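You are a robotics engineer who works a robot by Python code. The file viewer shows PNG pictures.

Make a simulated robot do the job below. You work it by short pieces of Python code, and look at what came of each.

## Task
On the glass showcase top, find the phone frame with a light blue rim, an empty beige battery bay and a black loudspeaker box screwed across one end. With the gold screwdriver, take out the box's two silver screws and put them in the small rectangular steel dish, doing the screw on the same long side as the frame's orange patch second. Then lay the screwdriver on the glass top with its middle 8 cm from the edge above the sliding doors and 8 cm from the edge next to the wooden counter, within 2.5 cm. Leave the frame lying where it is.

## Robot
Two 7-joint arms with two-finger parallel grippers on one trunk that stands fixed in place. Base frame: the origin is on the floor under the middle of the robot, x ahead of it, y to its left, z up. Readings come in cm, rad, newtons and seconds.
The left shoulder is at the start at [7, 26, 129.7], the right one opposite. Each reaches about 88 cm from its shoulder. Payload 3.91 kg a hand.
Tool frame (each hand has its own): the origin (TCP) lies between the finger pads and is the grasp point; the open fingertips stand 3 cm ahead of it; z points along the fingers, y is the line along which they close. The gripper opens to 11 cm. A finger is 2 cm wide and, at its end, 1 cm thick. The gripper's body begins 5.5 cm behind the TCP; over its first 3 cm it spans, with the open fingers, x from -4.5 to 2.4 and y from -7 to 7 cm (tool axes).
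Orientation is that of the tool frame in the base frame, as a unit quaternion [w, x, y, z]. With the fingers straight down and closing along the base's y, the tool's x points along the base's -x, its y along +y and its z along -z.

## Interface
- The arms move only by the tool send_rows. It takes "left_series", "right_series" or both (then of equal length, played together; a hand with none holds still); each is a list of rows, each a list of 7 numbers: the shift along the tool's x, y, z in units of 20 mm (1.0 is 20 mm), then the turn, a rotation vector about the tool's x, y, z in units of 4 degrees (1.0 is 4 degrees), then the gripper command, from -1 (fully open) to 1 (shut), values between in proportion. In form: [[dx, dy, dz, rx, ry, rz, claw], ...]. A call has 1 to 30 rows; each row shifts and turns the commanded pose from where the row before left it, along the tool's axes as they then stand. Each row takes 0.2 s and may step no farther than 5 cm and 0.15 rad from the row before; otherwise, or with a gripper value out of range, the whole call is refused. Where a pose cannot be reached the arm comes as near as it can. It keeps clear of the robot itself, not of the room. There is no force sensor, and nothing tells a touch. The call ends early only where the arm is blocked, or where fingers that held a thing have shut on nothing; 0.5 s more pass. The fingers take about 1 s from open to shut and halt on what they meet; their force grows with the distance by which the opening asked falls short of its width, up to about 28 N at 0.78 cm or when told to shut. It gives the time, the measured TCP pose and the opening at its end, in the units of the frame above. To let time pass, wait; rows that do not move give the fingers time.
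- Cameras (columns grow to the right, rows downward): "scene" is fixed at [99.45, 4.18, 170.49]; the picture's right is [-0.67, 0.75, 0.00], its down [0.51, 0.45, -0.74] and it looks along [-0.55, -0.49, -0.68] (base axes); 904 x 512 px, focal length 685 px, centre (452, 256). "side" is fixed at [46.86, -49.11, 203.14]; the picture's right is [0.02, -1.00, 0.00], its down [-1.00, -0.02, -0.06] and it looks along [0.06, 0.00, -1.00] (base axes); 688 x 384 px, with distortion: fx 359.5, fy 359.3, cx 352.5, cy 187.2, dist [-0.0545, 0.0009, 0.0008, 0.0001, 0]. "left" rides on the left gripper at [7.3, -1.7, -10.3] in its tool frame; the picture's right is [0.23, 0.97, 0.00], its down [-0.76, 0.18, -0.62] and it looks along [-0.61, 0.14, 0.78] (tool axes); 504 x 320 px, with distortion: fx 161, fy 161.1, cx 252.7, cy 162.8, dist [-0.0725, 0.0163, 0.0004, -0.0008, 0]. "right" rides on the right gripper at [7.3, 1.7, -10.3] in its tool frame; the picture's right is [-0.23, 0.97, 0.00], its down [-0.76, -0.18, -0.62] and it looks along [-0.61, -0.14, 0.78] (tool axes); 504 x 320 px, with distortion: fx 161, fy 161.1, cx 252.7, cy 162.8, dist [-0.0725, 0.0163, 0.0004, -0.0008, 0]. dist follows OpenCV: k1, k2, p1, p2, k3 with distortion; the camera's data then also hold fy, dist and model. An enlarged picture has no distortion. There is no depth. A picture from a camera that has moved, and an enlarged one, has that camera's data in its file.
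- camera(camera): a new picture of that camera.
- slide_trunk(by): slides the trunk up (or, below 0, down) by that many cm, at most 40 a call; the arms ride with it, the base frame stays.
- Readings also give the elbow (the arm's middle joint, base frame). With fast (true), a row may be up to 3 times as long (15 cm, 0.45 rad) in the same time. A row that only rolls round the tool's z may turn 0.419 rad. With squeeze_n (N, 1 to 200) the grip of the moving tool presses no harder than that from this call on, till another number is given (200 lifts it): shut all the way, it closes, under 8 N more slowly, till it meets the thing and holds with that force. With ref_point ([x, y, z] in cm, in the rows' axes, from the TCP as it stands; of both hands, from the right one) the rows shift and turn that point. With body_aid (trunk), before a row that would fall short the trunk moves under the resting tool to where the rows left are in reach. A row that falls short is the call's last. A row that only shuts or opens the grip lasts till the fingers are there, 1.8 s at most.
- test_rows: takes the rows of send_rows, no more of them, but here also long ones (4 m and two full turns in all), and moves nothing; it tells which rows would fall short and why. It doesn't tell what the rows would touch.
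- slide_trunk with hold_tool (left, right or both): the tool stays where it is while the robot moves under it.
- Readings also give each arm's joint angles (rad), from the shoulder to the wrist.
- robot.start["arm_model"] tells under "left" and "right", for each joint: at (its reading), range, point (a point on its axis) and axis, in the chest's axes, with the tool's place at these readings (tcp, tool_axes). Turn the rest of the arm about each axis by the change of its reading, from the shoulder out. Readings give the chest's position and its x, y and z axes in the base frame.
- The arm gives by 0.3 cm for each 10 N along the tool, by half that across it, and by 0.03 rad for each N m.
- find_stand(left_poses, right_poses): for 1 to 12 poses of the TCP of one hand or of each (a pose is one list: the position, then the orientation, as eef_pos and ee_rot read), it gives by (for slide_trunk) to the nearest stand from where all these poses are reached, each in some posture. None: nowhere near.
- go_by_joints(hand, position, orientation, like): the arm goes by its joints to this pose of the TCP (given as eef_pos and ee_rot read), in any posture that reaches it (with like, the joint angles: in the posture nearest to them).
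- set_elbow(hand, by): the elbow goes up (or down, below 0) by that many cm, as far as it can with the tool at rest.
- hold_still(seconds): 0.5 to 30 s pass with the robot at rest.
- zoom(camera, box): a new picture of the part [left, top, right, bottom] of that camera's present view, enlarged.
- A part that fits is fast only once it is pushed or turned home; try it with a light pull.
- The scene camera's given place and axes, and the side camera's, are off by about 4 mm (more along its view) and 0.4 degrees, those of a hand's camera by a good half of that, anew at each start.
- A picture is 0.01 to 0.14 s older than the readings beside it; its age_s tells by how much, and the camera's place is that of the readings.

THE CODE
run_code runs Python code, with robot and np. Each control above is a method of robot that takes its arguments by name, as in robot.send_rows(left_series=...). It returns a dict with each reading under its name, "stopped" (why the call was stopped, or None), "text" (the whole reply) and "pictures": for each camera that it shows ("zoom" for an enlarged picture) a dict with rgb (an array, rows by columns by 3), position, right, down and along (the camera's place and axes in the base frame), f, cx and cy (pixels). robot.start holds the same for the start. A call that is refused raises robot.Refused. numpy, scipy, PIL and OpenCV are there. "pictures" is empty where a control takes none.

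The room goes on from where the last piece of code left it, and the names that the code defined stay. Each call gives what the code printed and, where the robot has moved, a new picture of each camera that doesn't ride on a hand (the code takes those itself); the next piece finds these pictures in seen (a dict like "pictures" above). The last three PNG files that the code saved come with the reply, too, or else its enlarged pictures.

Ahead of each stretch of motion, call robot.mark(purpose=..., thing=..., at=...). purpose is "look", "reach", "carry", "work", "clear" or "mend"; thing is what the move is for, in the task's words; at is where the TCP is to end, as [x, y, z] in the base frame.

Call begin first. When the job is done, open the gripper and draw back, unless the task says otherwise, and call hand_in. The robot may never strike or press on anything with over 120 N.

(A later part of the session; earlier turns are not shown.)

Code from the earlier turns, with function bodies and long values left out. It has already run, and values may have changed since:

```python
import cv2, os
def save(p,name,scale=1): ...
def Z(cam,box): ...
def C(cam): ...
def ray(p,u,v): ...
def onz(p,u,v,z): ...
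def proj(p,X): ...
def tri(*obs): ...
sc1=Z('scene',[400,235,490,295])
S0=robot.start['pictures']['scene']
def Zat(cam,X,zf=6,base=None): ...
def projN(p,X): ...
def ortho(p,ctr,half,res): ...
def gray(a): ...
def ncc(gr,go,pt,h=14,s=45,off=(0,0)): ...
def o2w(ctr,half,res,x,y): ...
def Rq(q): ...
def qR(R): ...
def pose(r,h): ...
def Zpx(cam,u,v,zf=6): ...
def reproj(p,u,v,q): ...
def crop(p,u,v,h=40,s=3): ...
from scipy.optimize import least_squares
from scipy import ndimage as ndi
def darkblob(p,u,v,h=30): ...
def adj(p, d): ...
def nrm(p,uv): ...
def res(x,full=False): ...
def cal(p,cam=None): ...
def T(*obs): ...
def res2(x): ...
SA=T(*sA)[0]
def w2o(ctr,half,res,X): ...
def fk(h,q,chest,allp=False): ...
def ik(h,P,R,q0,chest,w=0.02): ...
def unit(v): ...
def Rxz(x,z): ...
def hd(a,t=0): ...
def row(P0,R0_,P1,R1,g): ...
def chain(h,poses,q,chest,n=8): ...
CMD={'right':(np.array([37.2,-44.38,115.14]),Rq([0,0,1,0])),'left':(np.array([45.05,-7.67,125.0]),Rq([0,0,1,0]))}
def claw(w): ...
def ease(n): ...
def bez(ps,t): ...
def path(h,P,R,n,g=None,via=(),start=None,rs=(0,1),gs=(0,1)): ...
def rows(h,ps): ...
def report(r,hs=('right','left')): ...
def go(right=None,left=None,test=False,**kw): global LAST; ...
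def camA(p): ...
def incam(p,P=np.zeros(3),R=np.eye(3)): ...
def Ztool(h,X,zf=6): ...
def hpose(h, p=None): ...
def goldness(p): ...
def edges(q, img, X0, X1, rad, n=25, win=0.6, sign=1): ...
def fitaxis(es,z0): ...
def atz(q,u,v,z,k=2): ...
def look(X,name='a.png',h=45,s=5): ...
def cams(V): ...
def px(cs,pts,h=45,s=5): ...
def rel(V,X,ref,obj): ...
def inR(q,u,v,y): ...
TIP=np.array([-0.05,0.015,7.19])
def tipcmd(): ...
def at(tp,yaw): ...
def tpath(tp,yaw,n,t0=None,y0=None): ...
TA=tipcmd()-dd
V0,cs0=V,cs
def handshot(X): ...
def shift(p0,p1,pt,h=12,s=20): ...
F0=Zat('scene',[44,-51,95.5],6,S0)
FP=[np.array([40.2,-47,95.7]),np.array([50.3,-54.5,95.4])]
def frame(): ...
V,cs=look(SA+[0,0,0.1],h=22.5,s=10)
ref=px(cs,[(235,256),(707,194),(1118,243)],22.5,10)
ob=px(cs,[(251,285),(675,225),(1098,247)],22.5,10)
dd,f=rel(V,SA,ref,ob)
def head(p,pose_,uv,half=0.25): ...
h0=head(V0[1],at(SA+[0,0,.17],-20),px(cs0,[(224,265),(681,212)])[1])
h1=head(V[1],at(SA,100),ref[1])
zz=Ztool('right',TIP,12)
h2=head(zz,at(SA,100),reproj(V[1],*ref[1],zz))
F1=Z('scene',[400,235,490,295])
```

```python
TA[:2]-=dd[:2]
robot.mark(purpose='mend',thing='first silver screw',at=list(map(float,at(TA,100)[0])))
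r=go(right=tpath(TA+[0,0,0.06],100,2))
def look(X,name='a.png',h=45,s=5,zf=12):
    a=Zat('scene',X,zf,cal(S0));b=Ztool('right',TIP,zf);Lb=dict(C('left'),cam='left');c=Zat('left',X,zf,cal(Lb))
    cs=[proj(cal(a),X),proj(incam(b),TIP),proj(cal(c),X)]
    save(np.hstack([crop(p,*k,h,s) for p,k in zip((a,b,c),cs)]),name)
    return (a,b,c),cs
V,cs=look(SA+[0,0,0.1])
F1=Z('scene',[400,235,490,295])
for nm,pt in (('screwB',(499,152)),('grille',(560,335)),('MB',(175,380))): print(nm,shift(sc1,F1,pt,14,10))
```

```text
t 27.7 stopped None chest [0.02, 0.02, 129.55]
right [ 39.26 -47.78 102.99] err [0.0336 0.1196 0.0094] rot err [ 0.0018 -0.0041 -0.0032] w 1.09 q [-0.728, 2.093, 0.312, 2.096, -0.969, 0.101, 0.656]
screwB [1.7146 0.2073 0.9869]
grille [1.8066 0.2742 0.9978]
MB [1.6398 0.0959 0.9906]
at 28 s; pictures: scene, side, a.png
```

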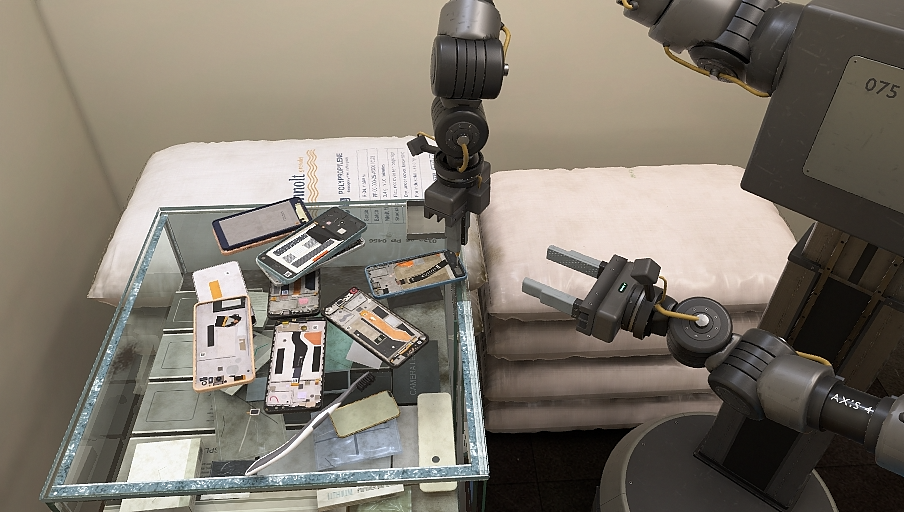

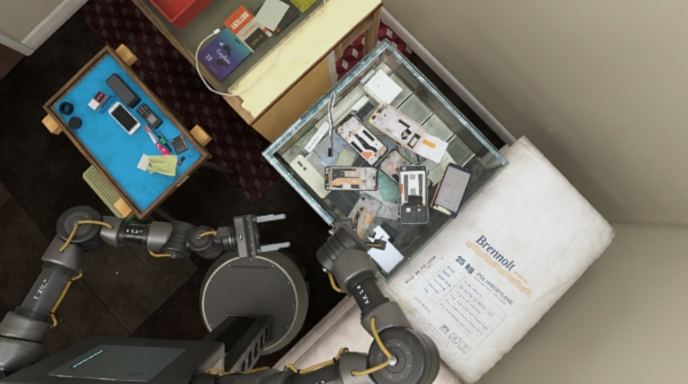

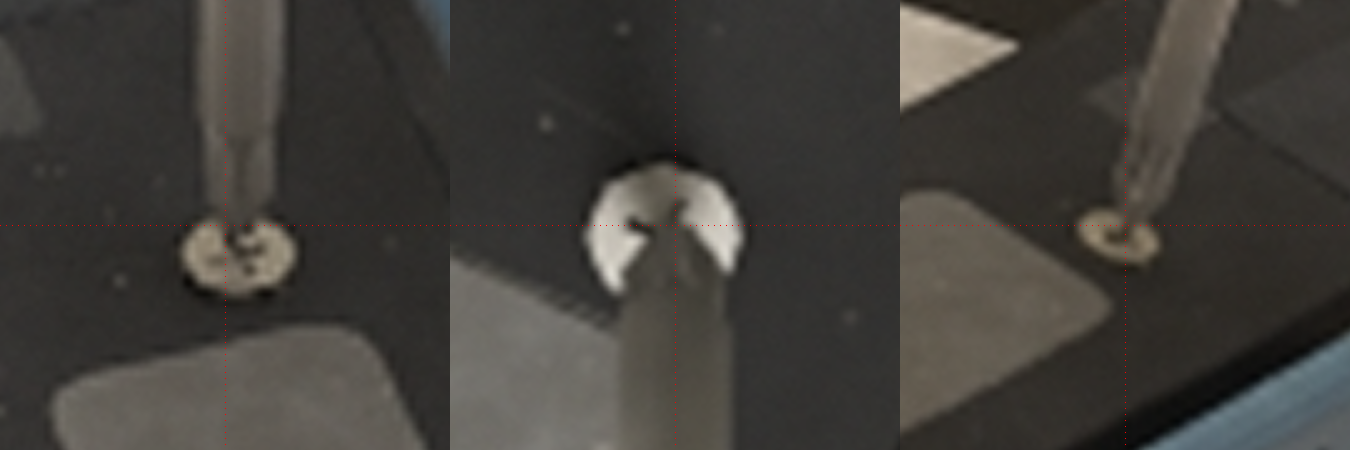

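```python
ref=px(cs,[(239,255),(665,235),(1118,236)]);ob=px(cs,[(240,232),(675,222),(1130,224)])
dd,f=rel(V,SA,ref,ob);print(dd,f)
TA[:2]-=dd[:2]*0.3
robot.mark(purpose='work',thing='first silver screw',at=list(map(float,at(TA,100)[0])))
tp=TA+[0,0,-0.3]
r=go(right=tpath(tp,100,2)+tpath(tp,200,8,tp,100)) or go(right=tpath(tp,100,2)+tpath(tp,200,19,tp,100));YAW=200
V,cs=look(SA+[0,0,0.1])
save(frame(),'b.png')
```

```text
[-0.0284 -0.0379  0.0366] [-0.9109  0.1717  0.5807  0.3997 -0.111   0.1111]
t 30.0 stopped None chest [-0.03, 0.07, 129.54]
right [ 39.24 -47.79 102.86] err [-0.0134  0.0204  0.2394] rot err [-0.0013 -0.0043 -0.0013] w 1.09 q [-0.707, 2.147, 0.23, 2.098, -0.883, 0.108, -1.077]
frame moved [array([-0.0138,  0.0184,  0.    ]), array([-0.0074,  0.024 ,  0.    ])]
at 30 s; pictures: scene, side, a.png, b.png
```

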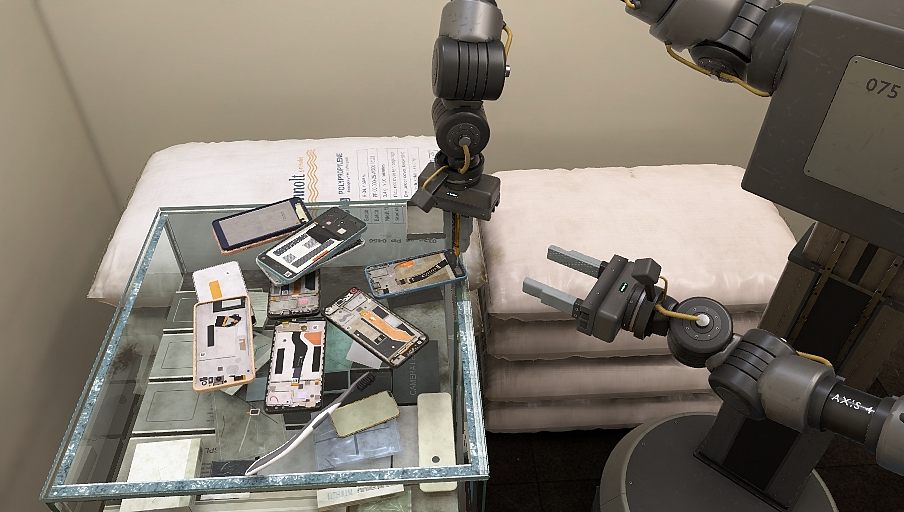

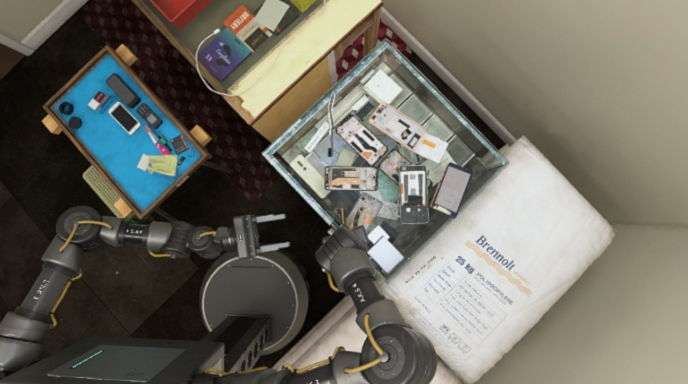

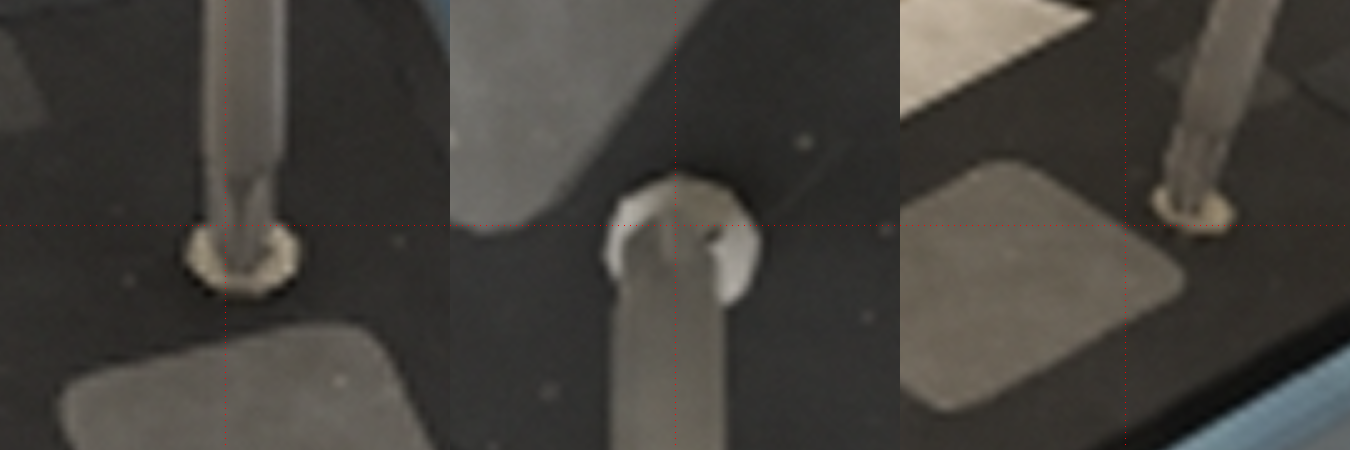

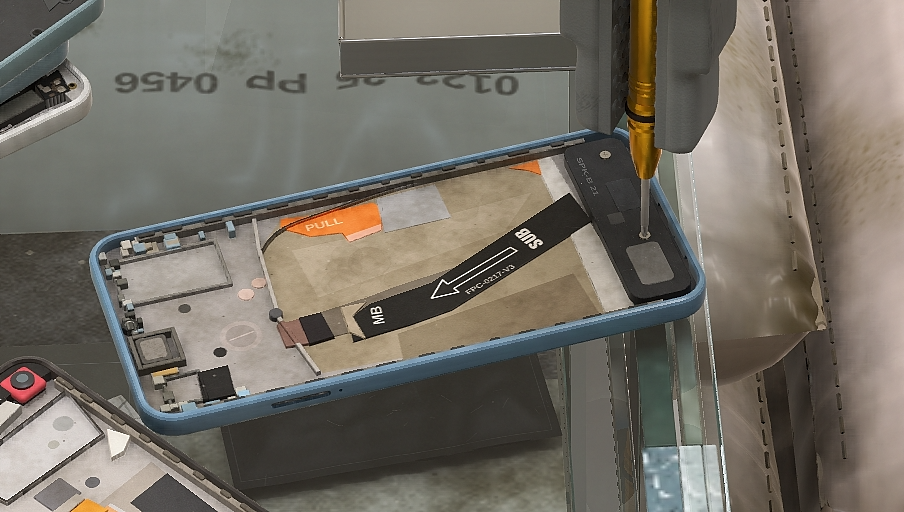

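```python
def big(): 
    p=Ztool('right',TIP,24);im=crop(p,*proj(incam(p),TIP),56,4).astype(float);return np.clip((im-35)*2,0,255).astype(np.uint8)
b0=big()
ref=px(cs,[(243,256),(683,243),(1193,210)]);ob=px(cs,[(243,265),(672,220),(1184,210)])
dd,f=rel(V,SA,ref,ob);print(dd,f)
TA[:2]-=dd[:2]*0.7;tp=TA+[0,0,-0.3]
r=go(right=tpath(tp,260,6));YAW=260
V,cs=look(SA+[0,0,0.1]);frame();b1=big();save(np.hstack([b0,b1]),'b.png')
```

```text
[0.04   0.0274 0.0053] [-0.4425  0.4169 -0.1591  0.6235 -0.439  -0.0573]
t 31.6 stopped None chest [-0.04, -0.05, 129.59]
right [ 39.19 -47.73 102.93] err [0.0126 0.079  0.3094] rot err [-0.0018 -0.0041 -0.0024] w 1.09 q [-0.689, 2.192, 0.162, 2.103, -0.813, 0.115, -2.112]
frame moved [array([-0.0307, -0.0247,  0.    ]), array([-0.0051,  0.0176,  0.    ])]
at 32 s; pictures: scene, side, a.png, b.png
```

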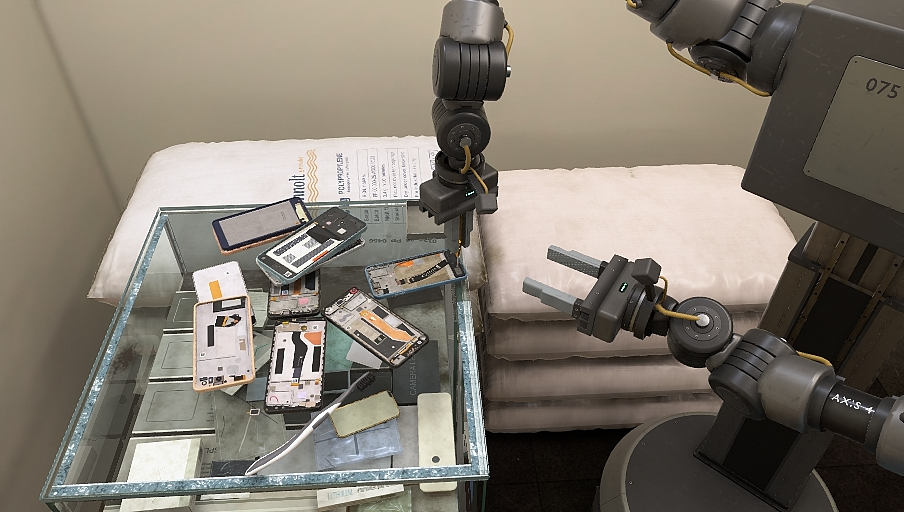

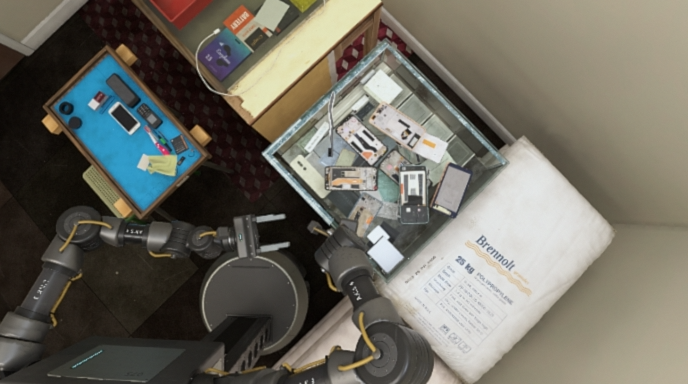

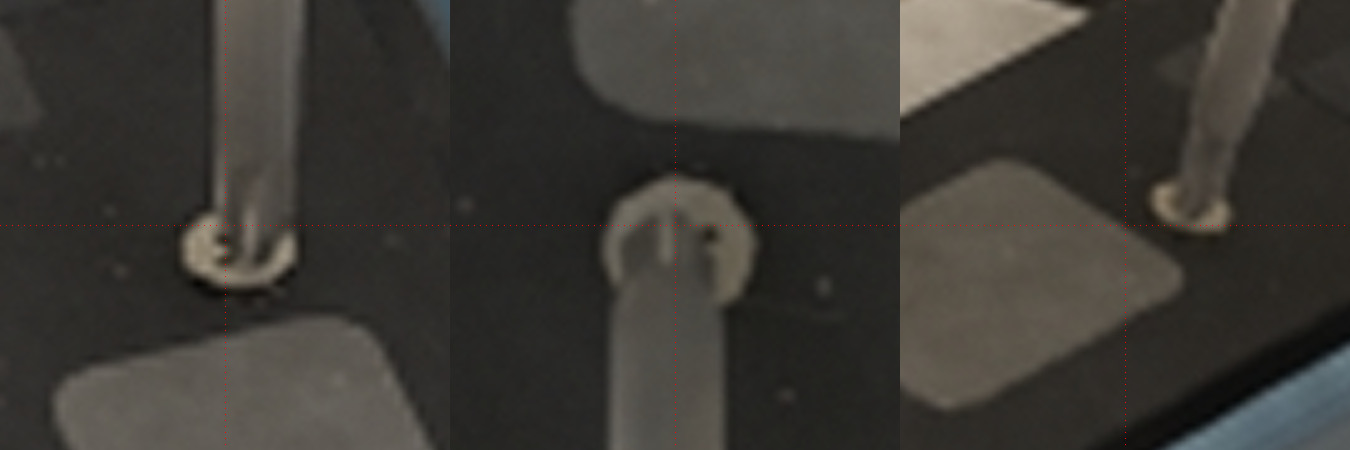

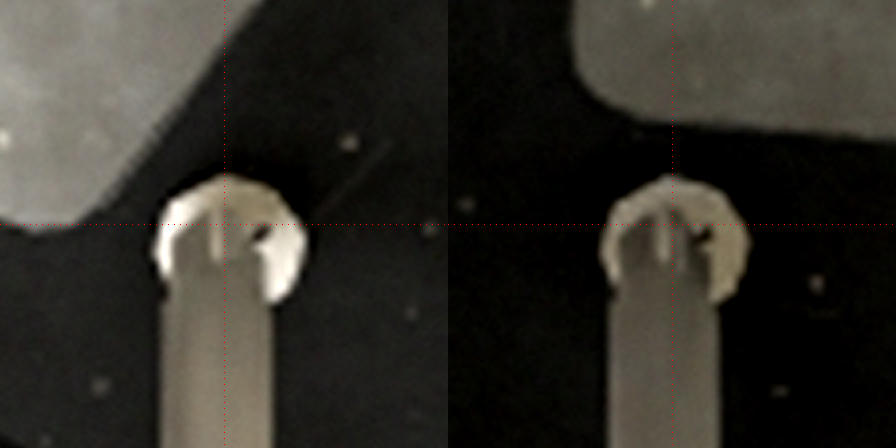

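```python
def roll(tp0,tp1,y0,y1,step=22.):
    n=max(2,int(np.ceil(abs(y1-y0)/step))+1);w=np.ones(n);w[0]=w[-1]=0.5;t=np.cumsum(w)/w.sum()
    return [at(tp0+(tp1-tp0)*s,y0+(y1-y0)*s) for s in t]
tp=tipcmd();up=TA+[0,0,0.25]
r=go(right=roll(tp,tp,260,295)+tpath(up,295,2,tp,295));YAW=295
V,cs=look(SA+[0,0,0.1]);frame()
```

```text
t 32.9 stopped None chest [0.05, 0.08, 129.62]
right [ 39.22 -47.75 103.25] err [0.0712 0.0718 0.0794] rot err [-0.0051  0.0032  0.0028] w 1.09 q [-0.674, 2.225, 0.12, 2.105, -0.777, 0.129, -2.719]
frame moved [array([ 0.004 , -0.1057,  0.    ]), array([ 0.0571, -0.031 ,  0.    ])]
at 33 s; pictures: scene, side, a.png
```

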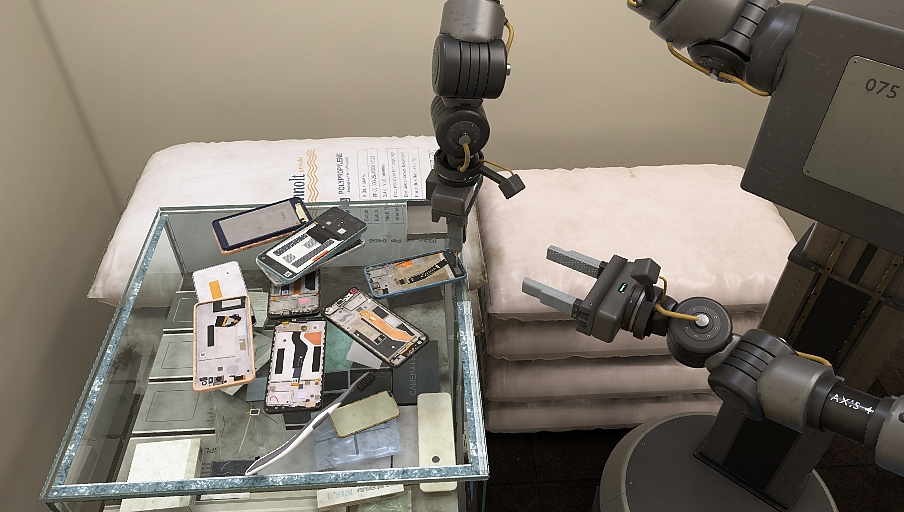

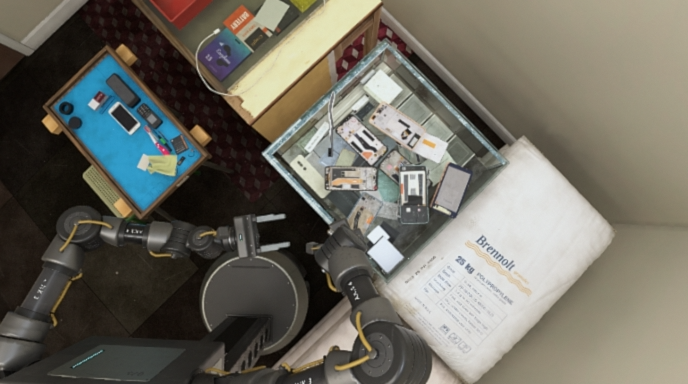

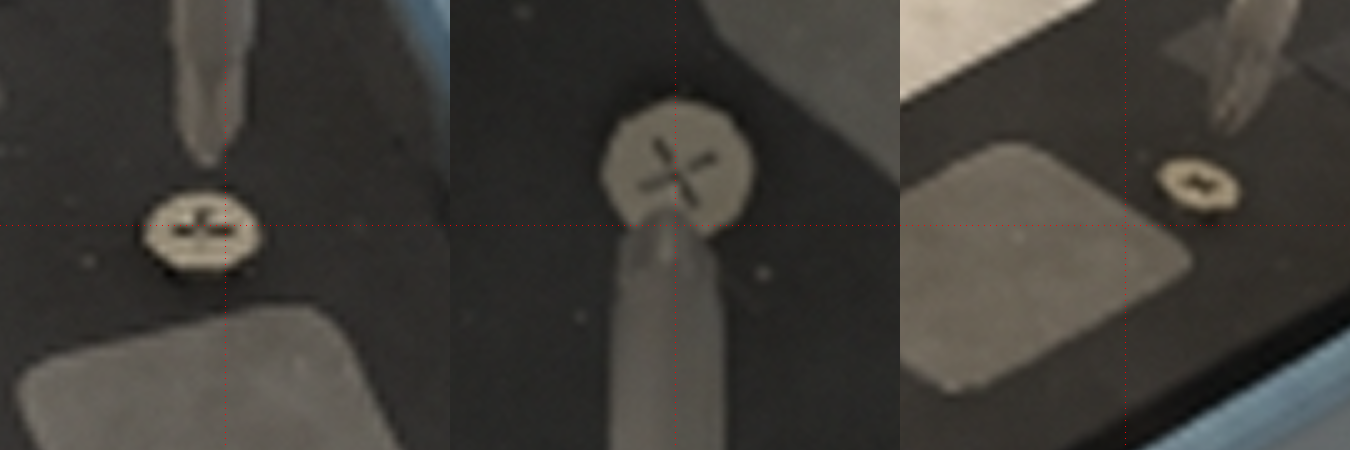

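```python
ref=px(cs,[(202,231),(677,171),(1199,184)]);ob=px(cs,[(207,163),(668,210),(1223,131)])
dd,f=rel(V,SA,ref,ob);print(dd,f,'centred at',tipcmd()-dd)
TA=tipcmd()-dd
up=TA+[0.04,0.0,0.2]
r=go(right=roll(tipcmd(),up,295,-20));YAW=-20
V,cs=look(SA+[0,0,0.1]);frame()
```

```text
[-0.0205  0.0113  0.2393] [ 0.8234  0.0389  0.1689  0.7454 -0.3233  0.5635] centred at [ 39.204  -47.8721  95.7413]
t 36.6 stopped None chest [-0.09, -0.09, 129.5]
right [ 39.18 -47.81 103.16] err [-0.0119  0.0591  0.0287] rot err [ 0.0016 -0.0023 -0.0049] w 1.09 q [-0.759, 2.051, 0.403, 2.091, -1.047, 0.101, 2.742]
frame moved [array([ 0.0042, -0.1061,  0.    ]), array([ 0.0569, -0.0308,  0.    ])]
at 37 s; pictures: scene, side, a.png
```

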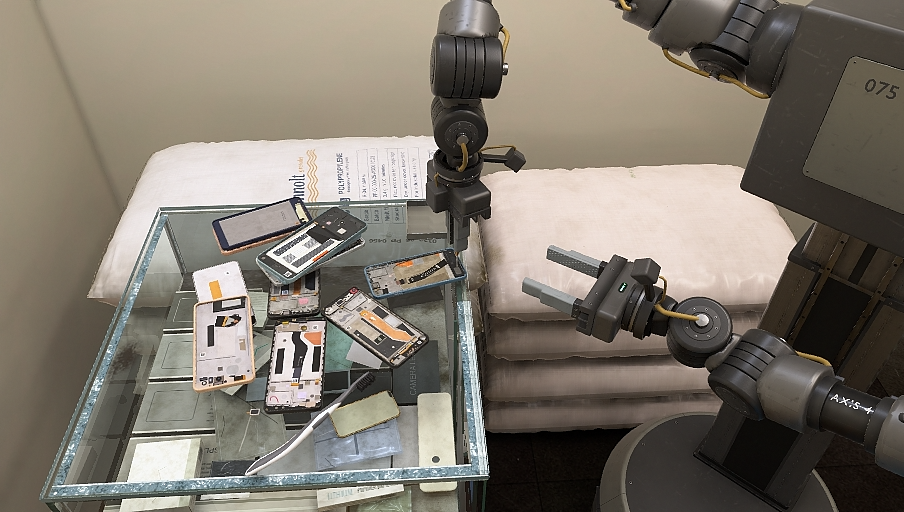

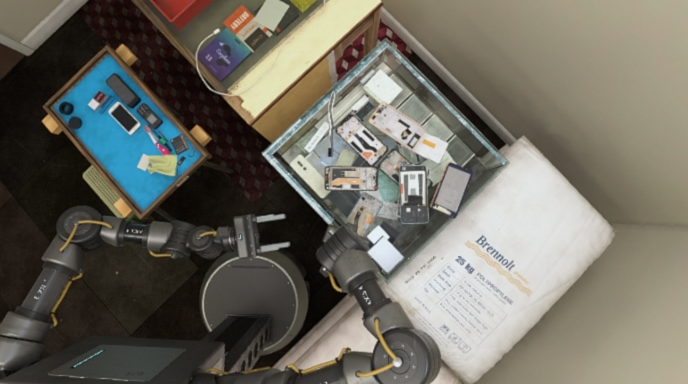

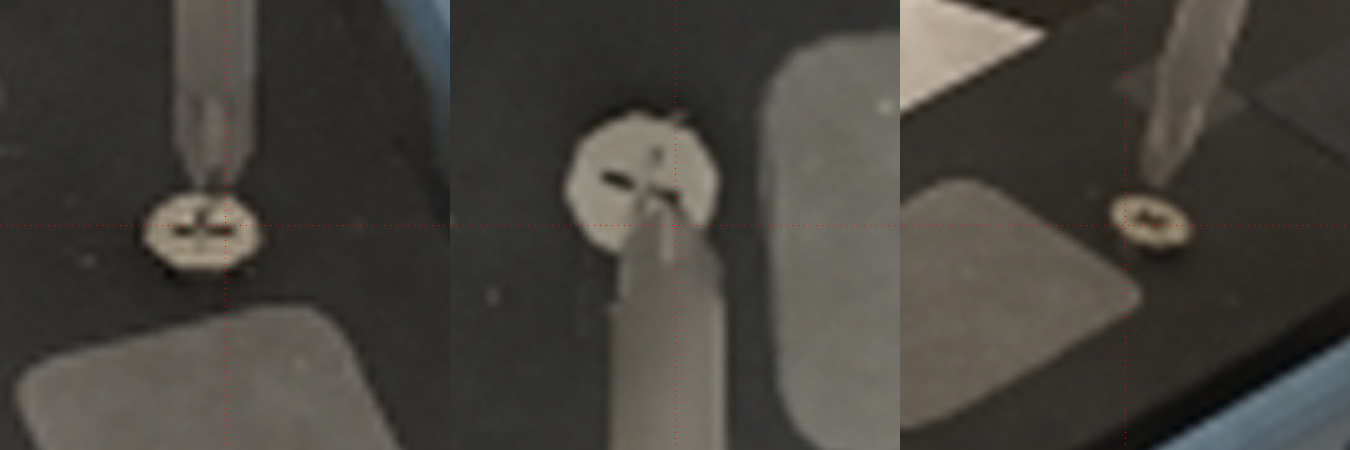

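```python
ref=px(cs,[(202,231),(641,185),(1150,222)]);ob=px(cs,[(213,198),(668,210),(1157,184)])
dd,f=rel(V,SA,ref,ob);print(dd,f,'centred at',tipcmd()-dd)
TE=TA.copy();TS=tipcmd()-dd
def stroke(TS,TE,press=0.3,lift=0.25,y0=-20,y1=295):
    o=np.array([-0.02,-0.02,0]);a=TS+o+[0,0,0.08];b=TS+o-[0,0,press];c=TE+o-[0,0,press]
    return [at(a,y0),at((a+b)/2,y0),at(b,y0)]+roll(b,c,y0,y1,21)+tpath(TE+[0,0,lift],y1,2,c,y1)
r=go(right=stroke(TS,TE));YAW=295
V,cs=look(SA+[0,0,0.1]);frame()
```

```text
[0.0142 0.0535 0.1729] [ 0.2358 -0.4926  0.017   0.6201  0.0129  1.1969] centred at [ 39.2298 -47.9256  95.7683]
t 41.2 stopped None chest [0.06, 0.1, 129.67]
right [ 39.2  -47.93 103.21] err [ 0.0307 -0.0968  0.0287] rot err [ 0.0051 -0.0032  0.0012] w 1.09 q [-0.661, 2.229, 0.099, 2.105, -0.756, 0.136, -2.721]
frame moved [array([-0.0082, -0.0442,  0.    ]), array([0.0331, 0.0134, 0.    ])]
at 41 s; pictures: scene, side, a.png
```

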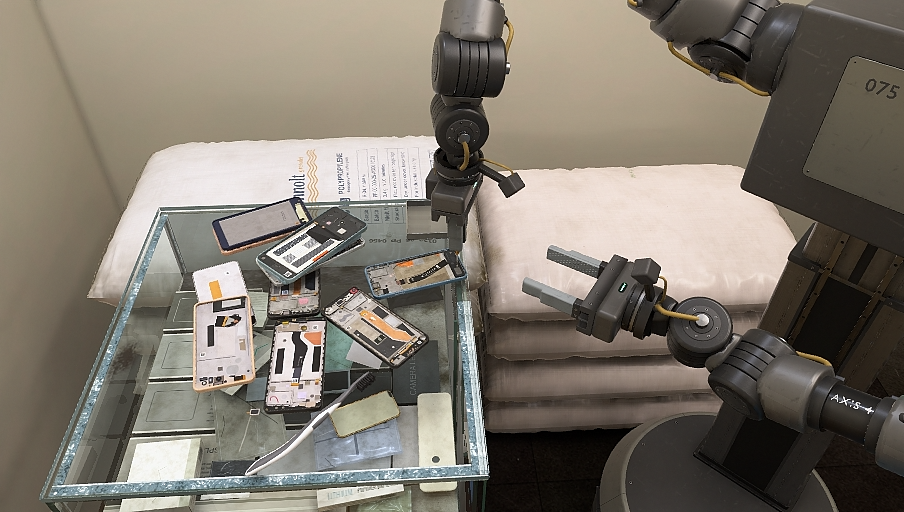

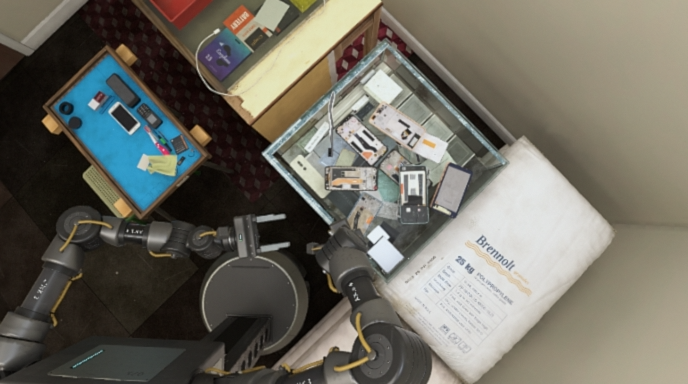

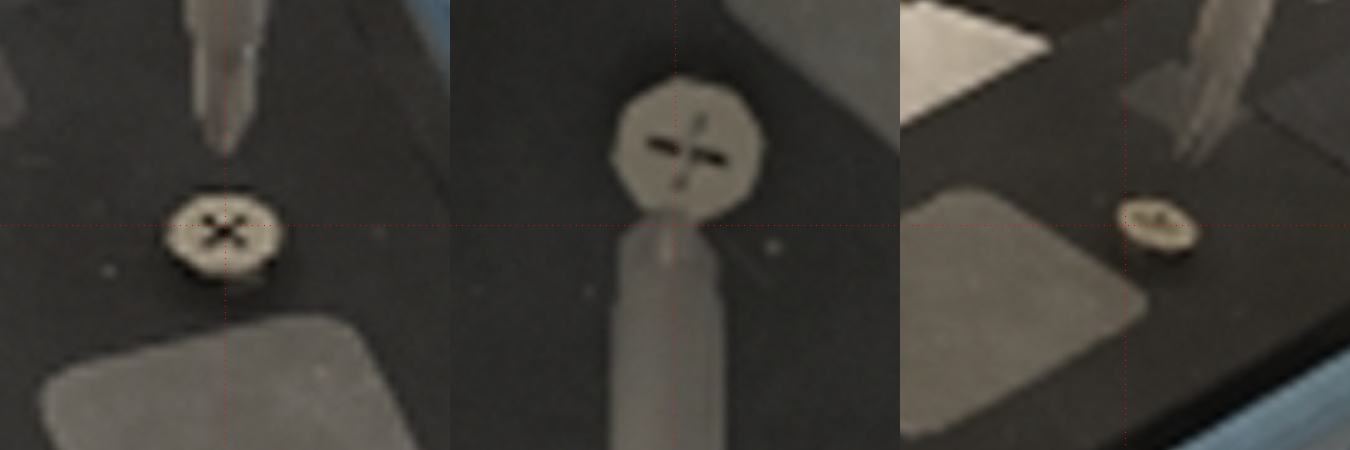

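```python
def headfit(p,guess,ry,rx=None,s=22,arc=(-180,180)):
    # centre of the bright head: best ellipse edge round the guess
    rx=rx or ry;g=ndi.gaussian_filter(np.minimum(p['rgb'].astype(float).mean(2),125),0.7);a=np.radians(np.linspace(*arc,48))
    def sc(U,Vv):
        f=lambda k:ndi.map_coordinates(g,[Vv[...,None]-.5-(ry+k)*np.cos(a),U[...,None]-.5+(rx+k)*np.sin(a)],order=1)
        return (f(-1.5)-f(1.5)).mean(-1)
    c=np.array(guess,float)
    for w,st in ((s,1.),(1,.1)):
        U,Vv=np.meshgrid(c[0]+np.arange(-w,w+st/2,st),c[1]+np.arange(-w,w+st/2,st));m=sc(U,Vv);k=np.argmax(m);c=np.array([U.flat[k],Vv.flat[k]])
    return c,m.max()
def shaftx(p,c,dy=(-48,-32)):
    g=p['rgb'].astype(float).mean(2)[int(c[1]+dy[0]):int(c[1]+dy[1])].mean(0);g=np.minimum(g,85)
    xs=c[0]+np.arange(-12,12,.1);I=lambda x:np.interp(x-.5,np.arange(len(g)),g)
    m=I(xs-7)-I(xs-9.5)+I(xs+7)-I(xs+9.5);return xs[np.argmax(m)]-0.4
TIPOFF=(np.array([668-450,210])+.5-225)/5
def measure(X,name='a.png'):
    V,cs=look(X+[0,0,0.1],name)
    h0,m0=headfit(V[0],cs[0],8.2,11.6,arc=(60,300));h1,m1=headfit(V[1],cs[1]+[0,-8],14.6,15.3,arc=(-115,115));sx=shaftx(V[0],h0)
    q0,q1=cal(V[0]),incam(V[1],*CMD['right']);t1=cs[1]+TIPOFF
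    f=lambda d:np.r_[proj(q0,X+d)[0]-proj(q0,X)[0]-(sx-h0[0]),proj(q1,X+d)-proj(q1,X)-(t1-h1)]
    d=least_squares(f,np.zeros(3)).x
    print('head',(h0-cs[0])*5+225,(h1-cs[1])*5+[675,225],'shaft',round((sx-cs[0][0])*5+225,1),'score',round(m0),round(m1),'tip-head',d)
    return d,min(m0,m1)
def cycle(X,dE):
    global YAW,TS,TE
    TEn=tipcmd()-dE;up=TEn+[0.025,-0.04,0.24]
    go(right=roll(tipcmd(),up,295,-20));YAW=-20
    d,m=measure(X,'a.png')
    if m<25 or np.linalg.norm(d[:2])>0.15 or not 0.05<d[2]<0.45: print('check!');return None
    TS=tipcmd()-d;TE=np.r_[TE[:2],TS[2]];print('TS',TS)
    go(right=stroke(TS,TE));YAW=295
    d,m=measure(X,'b.png');frame();return d
dE,m=measure(SA)
dE=cycle(SA,dE)
```

```text
head [224.5 232. ] [688. 153.] shaft 223.0 score 72 61 tip-head [-0.0329 -0.0366  0.2085]
t 44.9 stopped None chest [0.08, 0.05, 129.71]
right [ 39.23 -47.84 103.34] err [0.0202 0.0326 0.1273] rot err [-0.0059  0.001  -0.0026] w 1.09 q [-0.761, 2.049, 0.41, 2.091, -1.056, 0.101, 2.74]
head [224.5 232. ] [718.5 122. ] shaft 192.5 score 71 73 tip-head [-0.0026 -0.118   0.2791]
TS [ 39.2646 -47.7575  95.7437]
t 49.6 stopped None chest [0.02, -0.03, 129.74]
right [ 39.11 -47.77 103.3 ] err [-0.0593  0.0632  0.1163] rot err [-0.0017  0.0011  0.0028] w 1.08 q [-0.665, 2.231, 0.103, 2.105, -0.759, 0.134, -2.724]
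head [221.5 215.5] [692.  153.5] shaft 235.5 score 74 56 tip-head [-0.0495  0.0022  0.3005]
frame moved [array([-0.0295, -0.0672,  0.    ]), array([0.0359, 0.0232, 0.    ])]
at 50 s; pictures: scene, side, a.png, b.png
```

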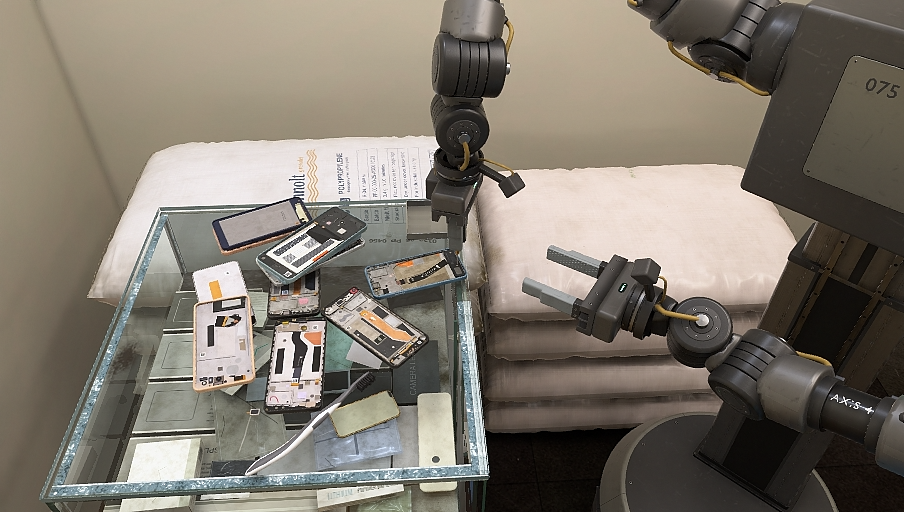

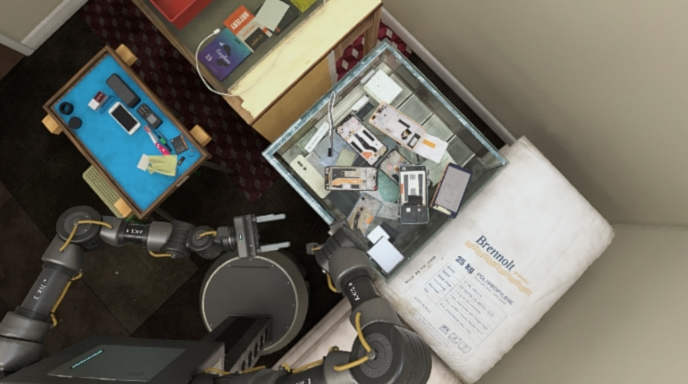

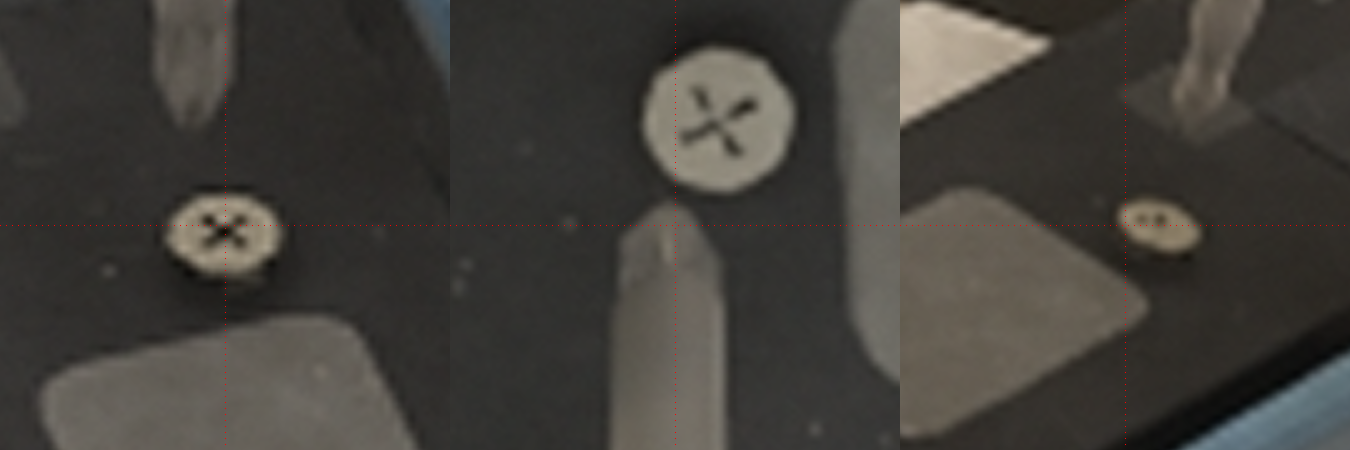

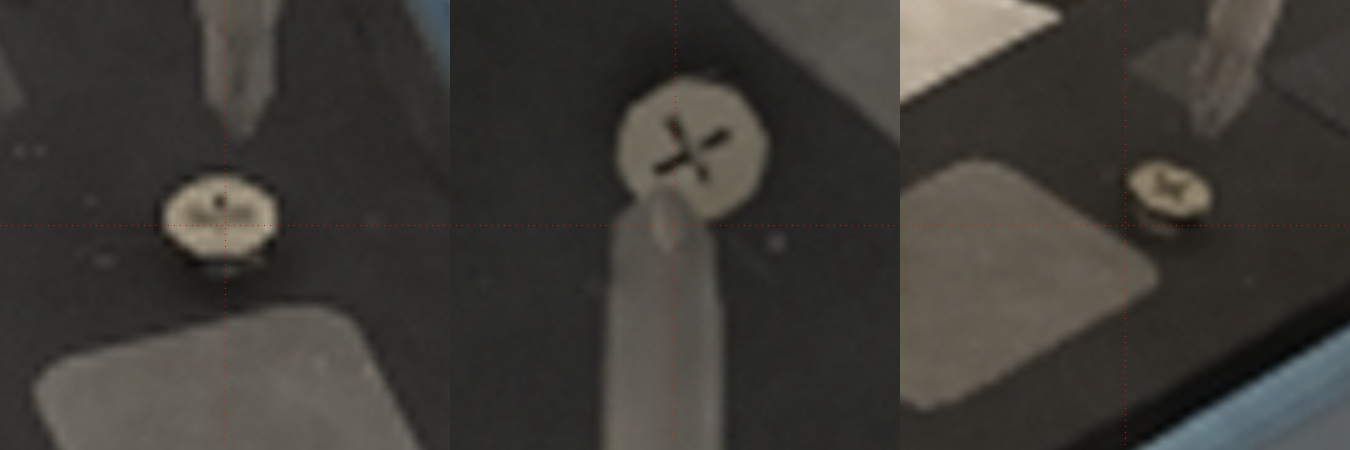

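```python
def colshot(): return Ztool('right',[0,0,4.7],10)
COL0=colshot();TIPOFF0=(np.array([663-450,195])+.5-225)/5;TIPOFF=TIPOFF0.copy()
_measure=measure
def measure(X,name='a.png'):
    global TIPOFF
    p=colshot();G_=lambda p:cv2.GaussianBlur(np.clip(goldness(p),0.25,0.7),(0,0),1.2)
    m=ncc(G_(COL0),G_(p),(252,160),36,20);s=np.array([m[0]-252,m[1]-160])
    TIPOFF=TIPOFF0+s*1.2*1.1;print('collet shift',s,round(m[2],3))
    return _measure(X,name)
save(COL0,'c.png')
dE,m=measure(SA)
dE=cycle(SA,dE)
```

```text
collet shift [-0.0226 -0.0227] 1.0
head [221.5 215.5] [692.  153.5] shaft 235.5 score 75 55 tip-head [-0.0581 -0.0044  0.2179]
t 53.2 stopped None chest [0.07, 0.02, 129.62]
right [ 39.24 -47.89 103.17] err [ 0.005   0.0148 -0.0358] rot err [-0.0016  0.0023  0.0013] w 1.08 q [-0.749, 2.059, 0.391, 2.091, -1.044, 0.106, 2.74]
collet shift [-0.2339 -1.0364] 0.985
head [221.5 215.5] [664.5 144. ] shaft 225.0 score 74 73 tip-head [-0.0113 -0.0002  0.2347]
TS [ 39.2985 -47.9075  95.7811]
t 57.8 stopped None chest [0.04, 0.07, 129.67]
right [ 39.2  -47.72 103.22] err [ 0.0307  0.1132 -0.0011] rot err [ 0.0028  0.0006 -0.0033] w 1.08 q [-0.663, 2.246, 0.084, 2.107, -0.735, 0.14, -2.712]
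collet shift [0.0723 0.7174] 0.999
head [207.  210.5] [710.5 190. ] shaft 242.5 score 72 56 tip-head [-0.102   0.0332  0.1724]
frame moved [array([-0.0072, -0.1087,  0.    ]), array([0.0746, 0.0109, 0.    ])]
at 58 s; pictures: scene, side, c.png, a.png, b.png
```

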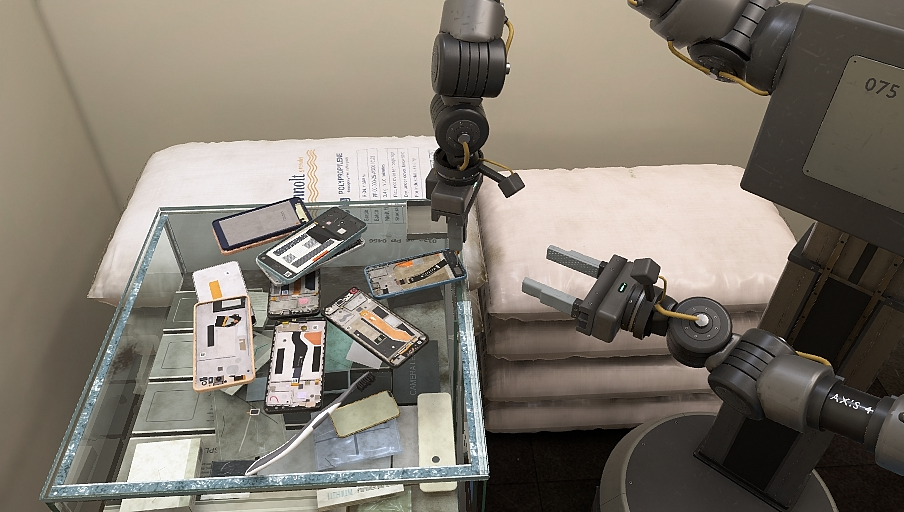

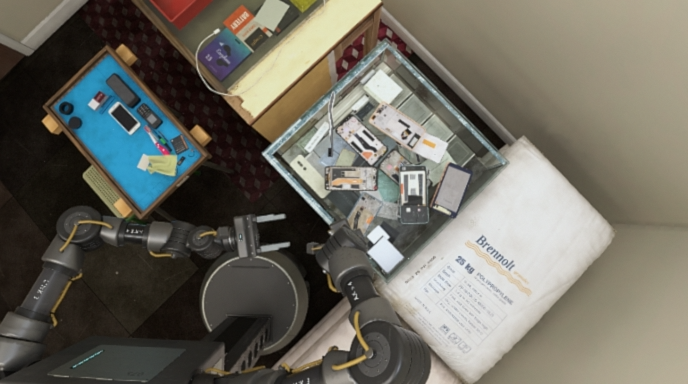

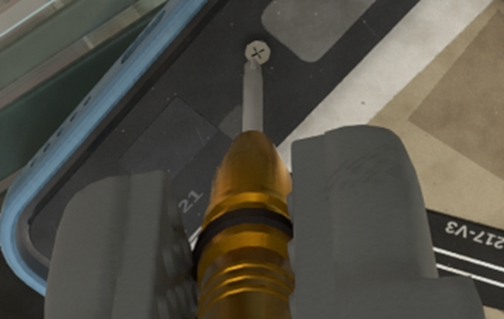

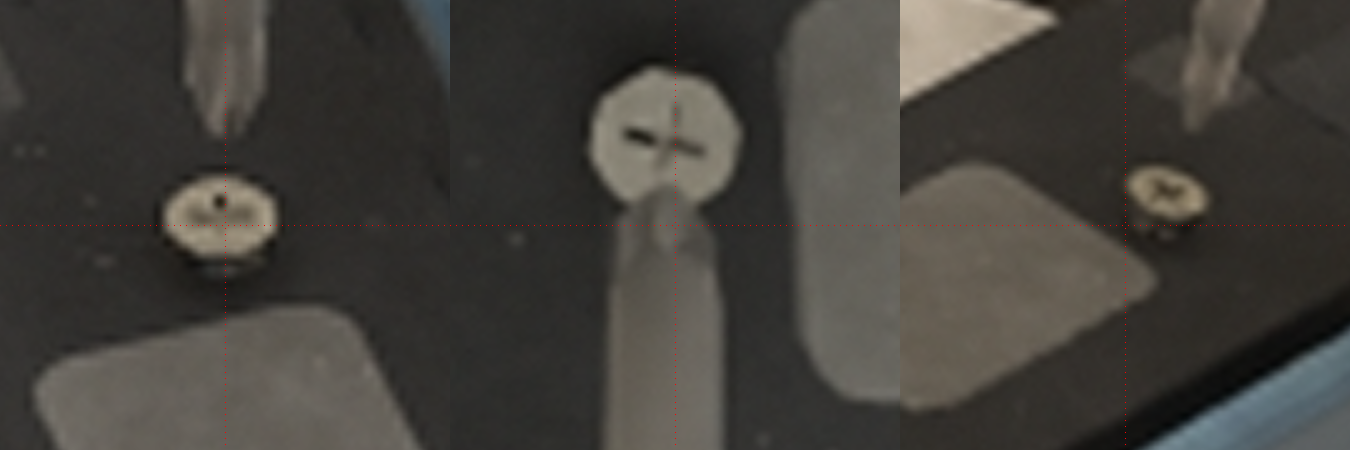

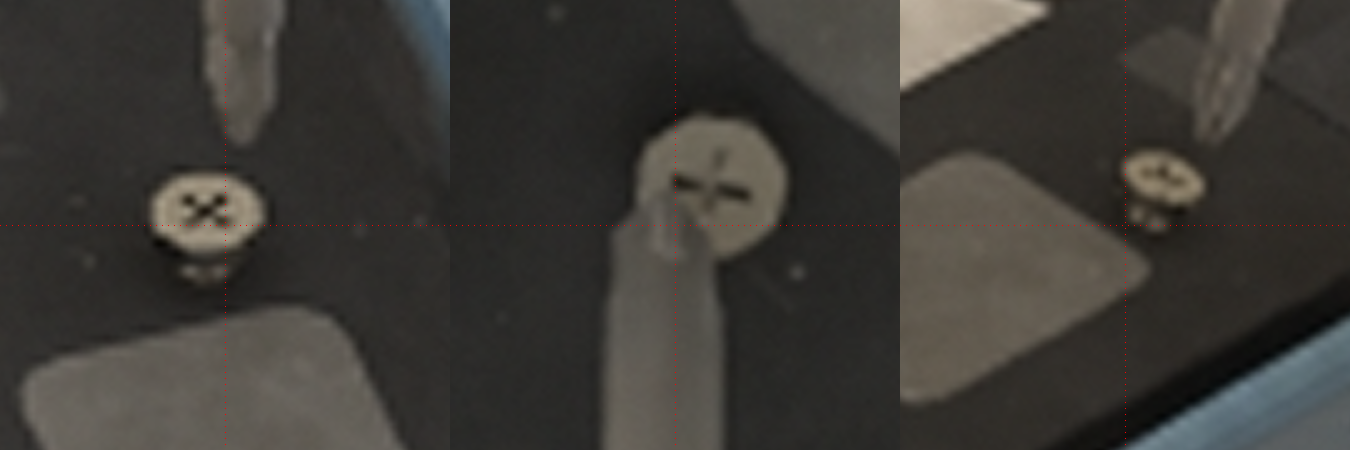

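```python
def frame():
    global FM
    F1=Zat('scene',[44,-51,95.5],6,S0);q=cal(F0);out=[]
    for X in FP:
        pt=proj(q,X);s=shift(F0,F1,pt,14,60);out.append(atz(q,*(pt+s[:2]),X[2])-X if s is not None else None)
    FM=out;print('frame moved',out);return F1
def cycle(X,base):
    global YAW,TS,TE,ZH
    up=np.r_[base+FM[0][:2],ZH+0.22]
    go(right=roll(tipcmd(),up,YAW,Y0));YAW=Y0
    d,m=measure(X,'a.png')
    if m<25 or np.linalg.norm(d[:2])>0.2 or not 0.03<d[2]<0.45: print('check!');return None
    TS=tipcmd()-d;print('TS',TS);ZH=(ZH+TS[2])/2;TS[2]=ZH;ZH+=0.026;TE=np.r_[base+FM[0][:2]*0.5,ZH]
    go(right=stroke(TS,TE,y0=Y0,y1=Y0+315));YAW=Y0+315
    d,m=measure(X,'b.png');frame();return d
Y0=-20;ZH=95.82;BA=np.array([39.28,-47.79]);frame()
dE=cycle(SA,BA)
```

```text
frame moved [array([-0.0085, -0.1092,  0.    ]), array([0.0748, 0.0109, 0.    ])]
t 61.4 stopped None chest [0.01, -0.01, 129.51]
right [ 39.27 -47.91 103.2 ] err [ 0.0506 -0.0138 -0.03  ] rot err [ 0.002  -0.0003 -0.0026] w 1.08 q [-0.742, 2.056, 0.379, 2.093, -1.035, 0.105, 2.738]
collet shift [-0.0863  0.0469] 0.985
head [207. 210.] [715. 181.] shaft 202.5 score 71 70 tip-head [-0.0699 -0.0787  0.106 ]
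TS [ 39.3414 -47.8205  95.934 ]
t 66.1 stopped None chest [-0.09, 0.03, 129.68]
right [ 39.36 -47.89 103.43] err [ 0.119  -0.0844  0.087 ] rot err [0.     0.     0.0001] w 1.08 q [-0.656, 2.25, 0.08, 2.105, -0.735, 0.143, -2.716]
collet shift [0.9056 3.2063] 0.996
head [220.5 208.5] [688. 136.] shaft 215.0 score 73 57 tip-head [-0.0284 -0.0477  0.2954]
frame moved [array([ 0.0023, -0.0404,  0.    ]), array([0.0719, 0.0592, 0.    ])]
at 66 s; pictures: scene, side, a.png, b.png
```

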